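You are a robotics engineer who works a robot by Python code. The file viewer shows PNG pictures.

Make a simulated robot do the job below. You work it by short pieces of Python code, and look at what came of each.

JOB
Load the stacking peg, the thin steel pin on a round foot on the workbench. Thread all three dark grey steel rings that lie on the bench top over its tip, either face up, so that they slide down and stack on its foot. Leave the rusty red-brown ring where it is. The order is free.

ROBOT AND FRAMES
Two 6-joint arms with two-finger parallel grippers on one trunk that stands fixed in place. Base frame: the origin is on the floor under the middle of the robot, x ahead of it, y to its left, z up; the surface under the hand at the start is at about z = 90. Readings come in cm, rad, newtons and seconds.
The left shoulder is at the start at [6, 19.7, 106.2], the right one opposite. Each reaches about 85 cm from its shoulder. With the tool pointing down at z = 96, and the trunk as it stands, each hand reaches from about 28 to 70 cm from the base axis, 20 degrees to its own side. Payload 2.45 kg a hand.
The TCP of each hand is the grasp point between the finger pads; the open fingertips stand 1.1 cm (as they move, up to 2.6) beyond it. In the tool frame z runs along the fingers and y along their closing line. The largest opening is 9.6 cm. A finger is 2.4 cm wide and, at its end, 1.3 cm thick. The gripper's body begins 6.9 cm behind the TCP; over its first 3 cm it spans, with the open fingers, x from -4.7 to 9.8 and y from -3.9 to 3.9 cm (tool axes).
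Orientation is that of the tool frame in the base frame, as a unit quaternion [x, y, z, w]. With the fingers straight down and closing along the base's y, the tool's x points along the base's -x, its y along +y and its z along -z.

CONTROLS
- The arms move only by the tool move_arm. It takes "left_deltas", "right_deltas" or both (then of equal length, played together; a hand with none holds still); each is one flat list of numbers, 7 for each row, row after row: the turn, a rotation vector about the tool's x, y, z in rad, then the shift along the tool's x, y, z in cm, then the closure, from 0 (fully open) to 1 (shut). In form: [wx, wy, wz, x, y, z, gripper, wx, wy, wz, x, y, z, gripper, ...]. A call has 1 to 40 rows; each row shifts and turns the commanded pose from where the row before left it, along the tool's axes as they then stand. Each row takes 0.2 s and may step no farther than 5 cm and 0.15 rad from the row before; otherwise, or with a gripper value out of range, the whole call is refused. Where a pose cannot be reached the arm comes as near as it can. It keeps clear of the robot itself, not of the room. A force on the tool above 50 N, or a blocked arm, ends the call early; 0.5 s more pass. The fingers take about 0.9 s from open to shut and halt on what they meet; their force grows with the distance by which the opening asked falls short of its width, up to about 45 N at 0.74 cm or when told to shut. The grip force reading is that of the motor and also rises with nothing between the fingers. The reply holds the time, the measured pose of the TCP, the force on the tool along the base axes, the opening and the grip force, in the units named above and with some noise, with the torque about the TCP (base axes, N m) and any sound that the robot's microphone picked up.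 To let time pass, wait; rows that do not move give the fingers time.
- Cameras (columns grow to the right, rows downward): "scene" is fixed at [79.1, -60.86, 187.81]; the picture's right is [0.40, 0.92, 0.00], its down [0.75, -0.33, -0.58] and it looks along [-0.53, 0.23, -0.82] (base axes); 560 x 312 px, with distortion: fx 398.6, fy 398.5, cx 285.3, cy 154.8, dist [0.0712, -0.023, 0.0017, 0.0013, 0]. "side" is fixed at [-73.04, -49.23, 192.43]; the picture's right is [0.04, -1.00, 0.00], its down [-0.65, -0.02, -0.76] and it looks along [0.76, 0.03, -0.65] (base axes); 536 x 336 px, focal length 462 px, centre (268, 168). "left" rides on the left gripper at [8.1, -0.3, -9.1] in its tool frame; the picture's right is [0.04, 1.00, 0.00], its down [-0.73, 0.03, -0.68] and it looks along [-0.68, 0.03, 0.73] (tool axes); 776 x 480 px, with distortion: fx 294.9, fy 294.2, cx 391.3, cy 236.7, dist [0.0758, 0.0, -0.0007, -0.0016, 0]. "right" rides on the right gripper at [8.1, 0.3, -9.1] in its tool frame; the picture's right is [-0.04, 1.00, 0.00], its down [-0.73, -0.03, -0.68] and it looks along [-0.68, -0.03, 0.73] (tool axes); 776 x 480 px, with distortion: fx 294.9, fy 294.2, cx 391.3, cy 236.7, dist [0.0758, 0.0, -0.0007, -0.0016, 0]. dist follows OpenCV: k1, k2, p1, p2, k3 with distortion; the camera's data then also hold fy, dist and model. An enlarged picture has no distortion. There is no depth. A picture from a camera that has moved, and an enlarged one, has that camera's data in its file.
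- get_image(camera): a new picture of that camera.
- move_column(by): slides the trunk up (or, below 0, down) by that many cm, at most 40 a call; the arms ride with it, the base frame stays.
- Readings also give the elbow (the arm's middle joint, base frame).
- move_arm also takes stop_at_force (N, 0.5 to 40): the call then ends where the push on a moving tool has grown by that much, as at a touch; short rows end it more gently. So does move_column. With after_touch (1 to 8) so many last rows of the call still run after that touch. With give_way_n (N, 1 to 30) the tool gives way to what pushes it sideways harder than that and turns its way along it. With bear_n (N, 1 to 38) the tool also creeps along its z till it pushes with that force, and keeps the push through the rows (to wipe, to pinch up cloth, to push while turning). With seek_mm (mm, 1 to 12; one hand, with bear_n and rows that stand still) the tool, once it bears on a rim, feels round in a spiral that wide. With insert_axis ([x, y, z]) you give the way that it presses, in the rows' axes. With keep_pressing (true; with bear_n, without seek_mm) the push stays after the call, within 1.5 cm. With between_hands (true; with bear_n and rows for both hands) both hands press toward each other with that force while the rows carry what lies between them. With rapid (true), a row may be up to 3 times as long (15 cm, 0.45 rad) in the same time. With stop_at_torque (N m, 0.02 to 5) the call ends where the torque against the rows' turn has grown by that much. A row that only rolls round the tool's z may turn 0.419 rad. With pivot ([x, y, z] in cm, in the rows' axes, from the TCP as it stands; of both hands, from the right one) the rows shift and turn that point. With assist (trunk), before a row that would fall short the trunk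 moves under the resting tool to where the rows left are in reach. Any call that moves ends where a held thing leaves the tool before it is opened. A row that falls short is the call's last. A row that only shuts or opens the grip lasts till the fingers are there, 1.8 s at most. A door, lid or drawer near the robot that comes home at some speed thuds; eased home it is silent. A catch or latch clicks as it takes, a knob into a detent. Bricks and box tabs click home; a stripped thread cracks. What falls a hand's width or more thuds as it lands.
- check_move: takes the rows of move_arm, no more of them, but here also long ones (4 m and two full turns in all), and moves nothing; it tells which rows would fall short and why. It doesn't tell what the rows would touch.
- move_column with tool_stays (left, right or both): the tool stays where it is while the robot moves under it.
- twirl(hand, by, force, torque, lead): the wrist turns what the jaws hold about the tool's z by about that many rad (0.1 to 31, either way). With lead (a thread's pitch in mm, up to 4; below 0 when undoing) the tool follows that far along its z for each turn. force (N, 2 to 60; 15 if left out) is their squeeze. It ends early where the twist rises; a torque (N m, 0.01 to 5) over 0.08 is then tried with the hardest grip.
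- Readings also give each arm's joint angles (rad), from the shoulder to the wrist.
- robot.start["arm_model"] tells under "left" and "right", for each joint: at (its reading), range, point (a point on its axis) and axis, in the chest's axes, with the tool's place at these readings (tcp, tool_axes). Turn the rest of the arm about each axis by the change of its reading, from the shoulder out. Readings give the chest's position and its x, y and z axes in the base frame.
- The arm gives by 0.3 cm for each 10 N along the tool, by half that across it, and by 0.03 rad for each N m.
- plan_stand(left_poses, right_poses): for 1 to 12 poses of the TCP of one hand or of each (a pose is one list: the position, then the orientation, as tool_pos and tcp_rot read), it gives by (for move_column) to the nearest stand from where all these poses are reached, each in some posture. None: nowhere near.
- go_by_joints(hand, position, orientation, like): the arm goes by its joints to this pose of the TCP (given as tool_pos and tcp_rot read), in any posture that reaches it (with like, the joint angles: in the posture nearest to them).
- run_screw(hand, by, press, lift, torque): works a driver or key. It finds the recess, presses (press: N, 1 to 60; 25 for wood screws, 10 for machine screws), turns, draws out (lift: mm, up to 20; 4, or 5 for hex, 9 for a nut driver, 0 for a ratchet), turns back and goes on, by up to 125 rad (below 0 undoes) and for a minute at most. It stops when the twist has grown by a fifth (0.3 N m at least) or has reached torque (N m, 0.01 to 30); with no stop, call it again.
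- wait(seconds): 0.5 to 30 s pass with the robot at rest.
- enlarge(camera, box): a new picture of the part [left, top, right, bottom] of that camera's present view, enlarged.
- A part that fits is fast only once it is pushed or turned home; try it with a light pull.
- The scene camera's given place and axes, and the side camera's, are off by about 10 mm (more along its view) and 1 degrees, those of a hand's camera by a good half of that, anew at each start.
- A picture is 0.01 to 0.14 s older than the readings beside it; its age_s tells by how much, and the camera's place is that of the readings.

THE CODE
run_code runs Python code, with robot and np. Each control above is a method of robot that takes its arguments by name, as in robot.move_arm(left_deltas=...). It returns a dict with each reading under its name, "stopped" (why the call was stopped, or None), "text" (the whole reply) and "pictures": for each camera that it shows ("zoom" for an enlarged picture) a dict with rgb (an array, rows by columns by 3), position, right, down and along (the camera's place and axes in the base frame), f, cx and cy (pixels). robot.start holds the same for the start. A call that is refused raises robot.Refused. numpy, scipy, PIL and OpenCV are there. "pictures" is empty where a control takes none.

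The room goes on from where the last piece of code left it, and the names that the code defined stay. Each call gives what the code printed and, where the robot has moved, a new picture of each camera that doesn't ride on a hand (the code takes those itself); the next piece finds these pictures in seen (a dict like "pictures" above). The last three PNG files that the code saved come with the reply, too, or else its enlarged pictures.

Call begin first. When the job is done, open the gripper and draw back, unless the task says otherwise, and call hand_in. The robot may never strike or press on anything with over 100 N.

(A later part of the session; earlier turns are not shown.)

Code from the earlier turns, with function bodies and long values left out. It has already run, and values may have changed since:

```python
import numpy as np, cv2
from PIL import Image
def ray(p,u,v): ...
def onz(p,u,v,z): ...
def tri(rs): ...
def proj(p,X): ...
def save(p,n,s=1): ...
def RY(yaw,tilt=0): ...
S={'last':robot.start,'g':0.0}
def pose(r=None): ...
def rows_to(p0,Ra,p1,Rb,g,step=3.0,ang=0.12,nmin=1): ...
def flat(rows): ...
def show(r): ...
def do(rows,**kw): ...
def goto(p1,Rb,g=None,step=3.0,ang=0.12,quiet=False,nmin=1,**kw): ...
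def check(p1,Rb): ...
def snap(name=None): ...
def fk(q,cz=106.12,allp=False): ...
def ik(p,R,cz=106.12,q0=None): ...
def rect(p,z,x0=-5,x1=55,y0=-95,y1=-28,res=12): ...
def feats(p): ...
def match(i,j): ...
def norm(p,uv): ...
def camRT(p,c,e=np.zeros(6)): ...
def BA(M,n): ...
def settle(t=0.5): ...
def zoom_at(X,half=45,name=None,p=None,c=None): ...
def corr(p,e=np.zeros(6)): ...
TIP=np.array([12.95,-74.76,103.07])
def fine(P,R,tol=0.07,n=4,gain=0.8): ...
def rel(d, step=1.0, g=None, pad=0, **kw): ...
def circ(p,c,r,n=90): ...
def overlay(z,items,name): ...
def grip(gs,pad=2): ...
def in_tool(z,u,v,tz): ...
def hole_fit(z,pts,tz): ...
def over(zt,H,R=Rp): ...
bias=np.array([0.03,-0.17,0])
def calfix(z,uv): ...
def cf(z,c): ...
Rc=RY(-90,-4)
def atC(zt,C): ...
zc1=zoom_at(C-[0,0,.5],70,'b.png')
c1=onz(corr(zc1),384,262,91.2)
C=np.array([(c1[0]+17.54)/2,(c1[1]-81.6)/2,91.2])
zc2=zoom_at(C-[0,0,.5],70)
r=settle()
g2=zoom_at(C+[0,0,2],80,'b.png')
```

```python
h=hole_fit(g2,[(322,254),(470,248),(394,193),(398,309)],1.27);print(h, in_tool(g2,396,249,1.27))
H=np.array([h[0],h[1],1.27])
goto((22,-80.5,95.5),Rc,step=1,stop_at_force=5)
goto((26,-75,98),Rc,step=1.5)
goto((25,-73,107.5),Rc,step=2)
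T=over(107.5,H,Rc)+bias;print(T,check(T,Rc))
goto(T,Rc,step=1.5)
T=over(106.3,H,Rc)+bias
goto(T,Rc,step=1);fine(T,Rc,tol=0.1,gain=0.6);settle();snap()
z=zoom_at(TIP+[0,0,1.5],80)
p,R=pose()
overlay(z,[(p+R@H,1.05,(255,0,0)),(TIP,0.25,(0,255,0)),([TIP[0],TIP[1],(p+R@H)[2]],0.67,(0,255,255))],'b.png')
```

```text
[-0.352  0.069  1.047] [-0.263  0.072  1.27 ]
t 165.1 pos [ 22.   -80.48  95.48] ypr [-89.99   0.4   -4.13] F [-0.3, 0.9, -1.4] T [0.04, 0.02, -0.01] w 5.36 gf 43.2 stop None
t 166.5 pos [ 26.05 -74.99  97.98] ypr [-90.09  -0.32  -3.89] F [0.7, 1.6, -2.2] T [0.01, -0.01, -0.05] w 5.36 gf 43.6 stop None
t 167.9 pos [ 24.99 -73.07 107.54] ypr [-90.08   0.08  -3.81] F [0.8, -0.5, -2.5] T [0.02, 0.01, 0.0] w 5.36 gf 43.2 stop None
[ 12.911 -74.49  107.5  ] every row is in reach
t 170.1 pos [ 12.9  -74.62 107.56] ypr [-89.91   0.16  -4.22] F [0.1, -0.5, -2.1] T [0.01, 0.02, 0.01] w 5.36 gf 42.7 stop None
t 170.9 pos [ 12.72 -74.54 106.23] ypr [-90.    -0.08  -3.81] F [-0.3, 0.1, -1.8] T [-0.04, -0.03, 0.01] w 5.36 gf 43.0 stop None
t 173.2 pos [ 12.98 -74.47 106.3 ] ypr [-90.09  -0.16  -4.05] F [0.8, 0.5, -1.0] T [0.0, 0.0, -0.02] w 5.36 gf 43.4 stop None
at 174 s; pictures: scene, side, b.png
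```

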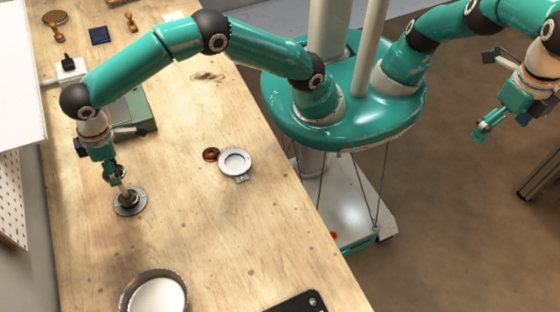

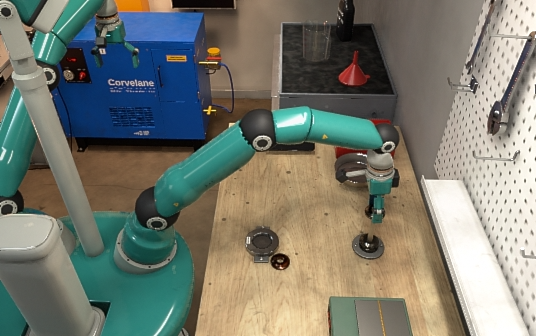

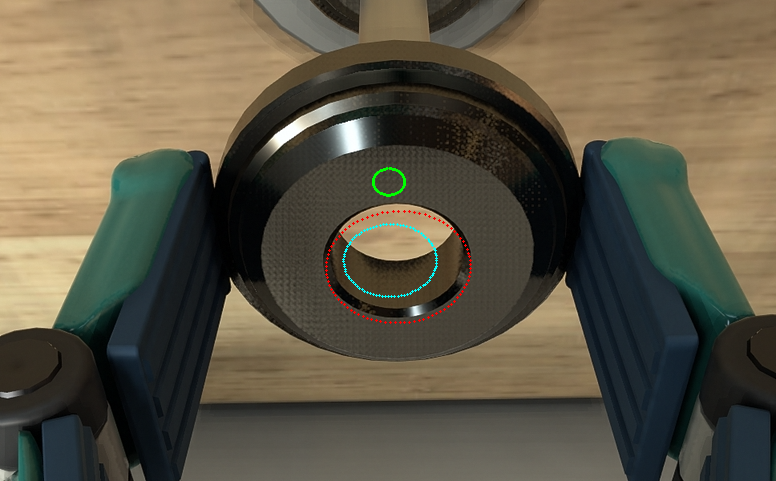

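```python
rel((-0.08,-0.1,0),pad=1)
r=rel((0,0,-3.6),step=0.3,stop_at_force=4)
settle();show(S['last']);snap();z=zoom_at(TIP,80,'a.png')
```

```text
t 174.2 pos [ 12.75 -74.7  106.42] ypr [-90.09  -0.16  -4.05] F [1.1, -0.4, -1.8] T [-0.01, -0.02, -0.03] w 5.36 gf 43.2 stop None
t 177.0 pos [ 12.85 -74.6  102.74] ypr [-90.08  -0.08  -4.3 ] F [1.8, -0.8, -1.3] T [0.0, 0.0, 0.04] w 5.36 gf 43.6 stop None
t 177.5 pos [ 12.85 -74.6  102.7 ] ypr [-90.08  -0.08  -4.3 ] F [2.1, -0.9, -0.7] T [0.0, -0.01, -0.01] w 5.36 gf 43.8 stop None
at 178 s; pictures: scene, side, a.png
```

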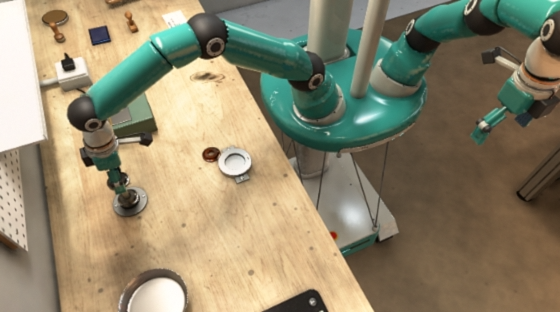

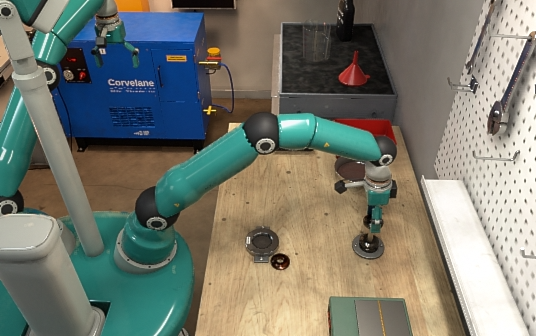

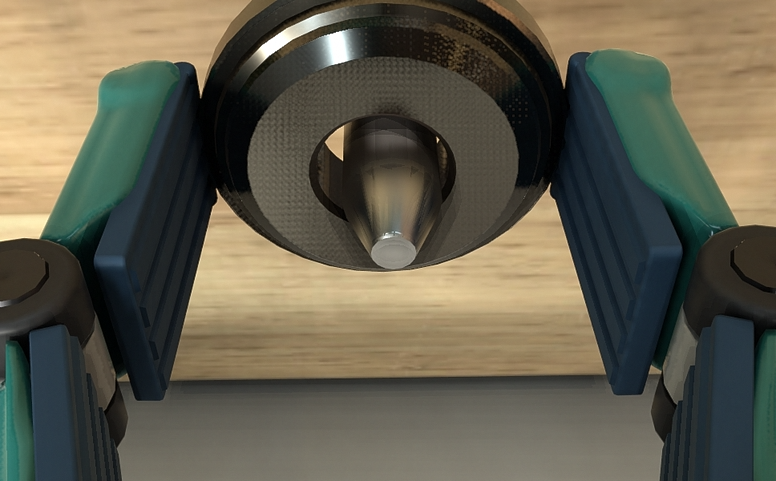

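```python
rel((0.15,-0.05,0),pad=1)
r=rel((0,0,97.0-pose()[0][2]),step=0.4,stop_at_force=4)
if not r['stopped']:
    settle();show(S['last'])
    r=grip([0.5,0.46,0.44,0.42,0.38,0.3,0.25]);print([l for l in r['text'].split('\n') if 'sound' in l or 'heard' in l])
    settle();snap('a.png')
    rel((0,0,11),step=1.5);settle();snap();z=zoom_at([TIP[0],TIP[1],92],70,'b.png')
```

```text
t 178.0 pos [ 13.03 -74.61 102.7 ] ypr [-90.     0.    -4.05] F [-0.5, -0.1, -0.7] T [0.0, 0.0, -0.02] w 5.36 gf 43.2 stop None
t 181.4 pos [ 13.17 -74.72  96.92] ypr [-90.    -0.08  -4.13] F [0.2, -1.1, -1.4] T [-0.01, 0.02, 0.02] w 5.36 gf 43.3 stop None
t 181.9 pos [ 13.18 -74.73  96.96] ypr [-90.    -0.08  -4.13] F [-0.1, -0.3, -1.3] T [-0.02, 0.0, 0.04] w 5.36 gf 43.6 stop None
t 184.7 pos [ 13.   -74.63  97.04] ypr [-90.08   0.    -4.22] F [-0.9, 0.4, -0.3] T [-0.03, -0.01, 0.0] w 7.14 gf 0.1 stop None
[]
t 187.3 pos [ 13.01 -74.6  108.08] ypr [-90.08   0.    -4.22] F [-0.3, -0.6, 0.0] T [0.04, 0.02, 0.02] w 7.14 gf 0.0 stop None
at 188 s; pictures: scene, side, a.png, b.png
```

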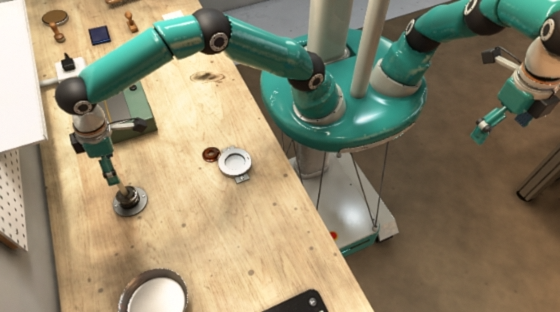

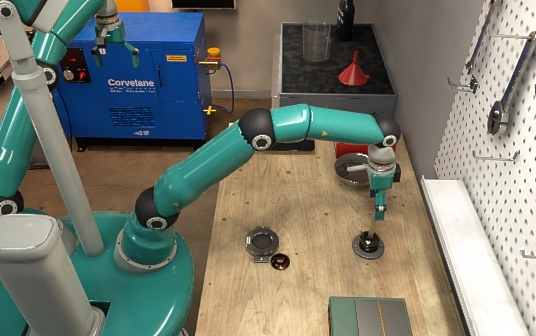

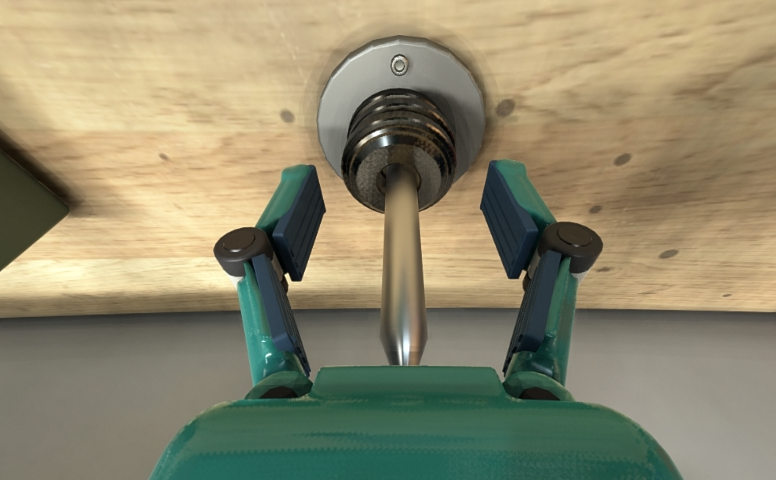

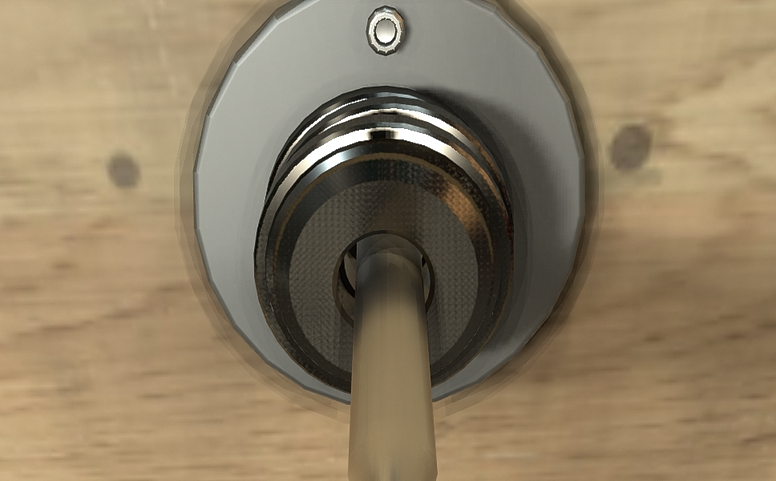

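```python
goto((22,-66,110),RY(-90),step=2)
goto((27,-58,100),RY(-130),step=2,g=0.0);settle();snap()
z=zoom_at([TIP[0],TIP[1],94],45,'a.png')
goto((28,-50,112),RY(-70),step=2)
goto((29,-36,122),RY(-10),step=3);r=settle(2);show(r)
save(robot.enlarge(camera='side',box=[335,205,425,265])['pictures']['zoom'],'b.png',1.5)
a=robot.get_image(camera='scene')['pictures']['scene']['rgb'];b=robot.get_image(camera='side')['pictures']['side']['rgb']
s0=robot.start['pictures']
top=np.hstack([s0['scene']['rgb'],a]);bot=np.hstack([s0['side']['rgb'],b]);bot=np.pad(bot,((0,0),(0,top.shape[1]-bot.shape[1]),(0,0)))
Image.fromarray(np.vstack([top,bot])).save('c.png')
```

```text
t 189.6 pos [ 21.84 -65.76 109.92] ypr [-89.6   -0.    -0.49] F [0.2, 0.6, 0.3] T [0.01, -0.01, 0.02] w 7.14 gf 0.0 stop None
t 191.5 pos [ 27.18 -58.12 100.07] ypr [-129.95   -0.06    0.15] F [-0.8, -0.9, 0.2] T [-0.02, -0.01, 0.04] w 9.57 gf 0.0 stop None
t 194.2 pos [ 28.   -49.93 111.96] ypr [-70.21   0.16  -0.03] F [-0.1, 0.8, 0.2] T [-0.02, -0.01, 0.01] w 9.57 gf 0.0 stop None
t 196.4 pos [ 29.07 -36.15 121.98] ypr [-9.98  0.   -0.  ] F [-0.2, -0.2, 0.3] T [0.02, -0.02, -0.01] w 9.57 gf 0.0 stop None
t 198.4 pos [ 29.07 -36.18 121.94] ypr [-9.98  0.1   0.12] F [-0.1, -0.1, -0.2] T [-0.01, 0.0, -0.01] w 9.57 gf 0.1 stop None
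at 198 s; pictures: scene, side, a.png, b.png, c.png
```

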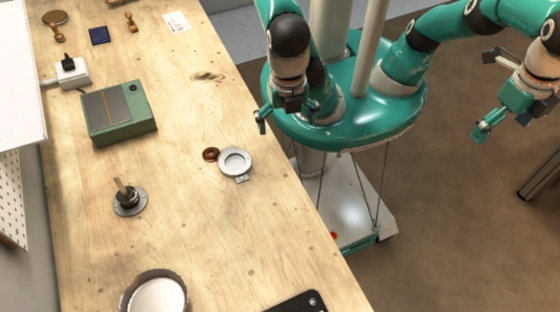

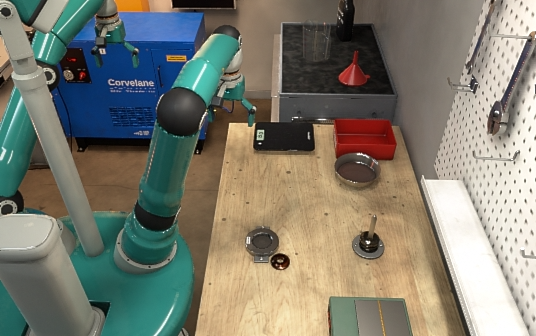

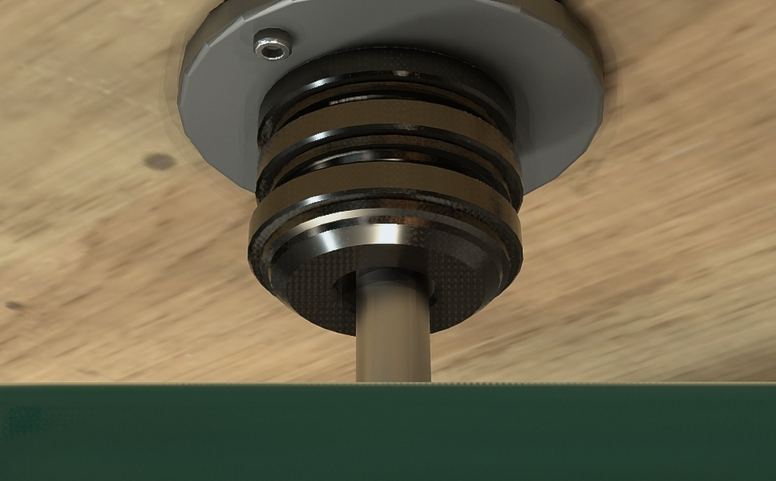

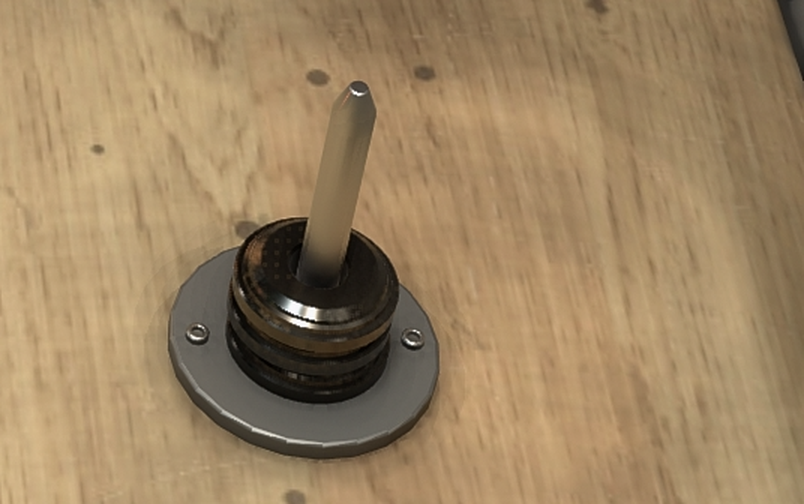

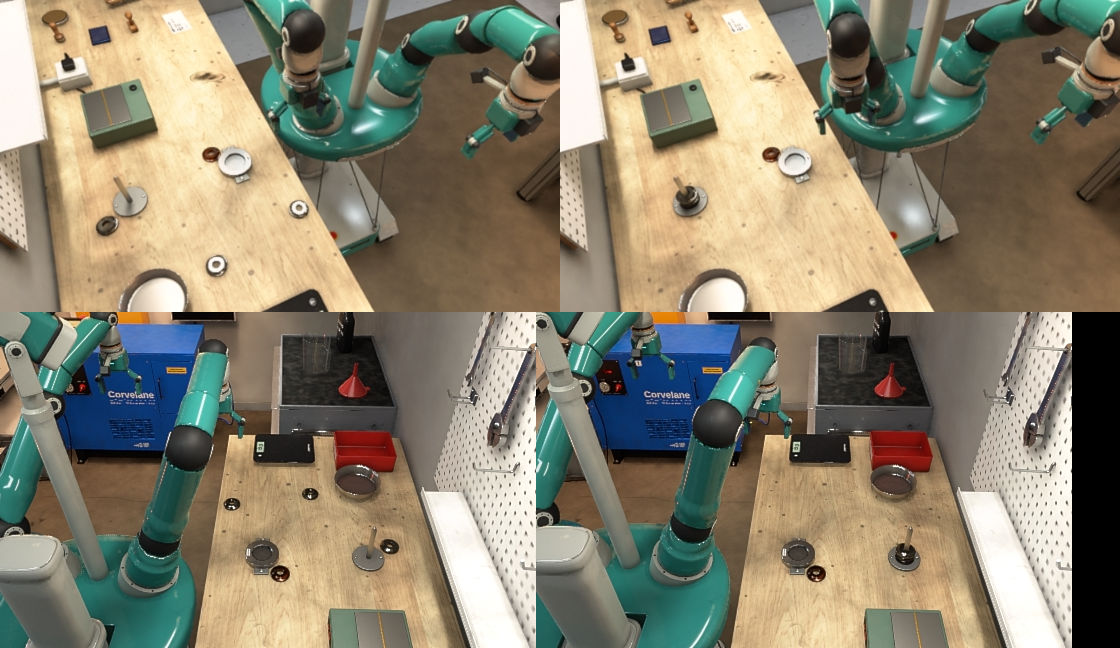

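Request:
hand_in()

```text
Handed in.
```

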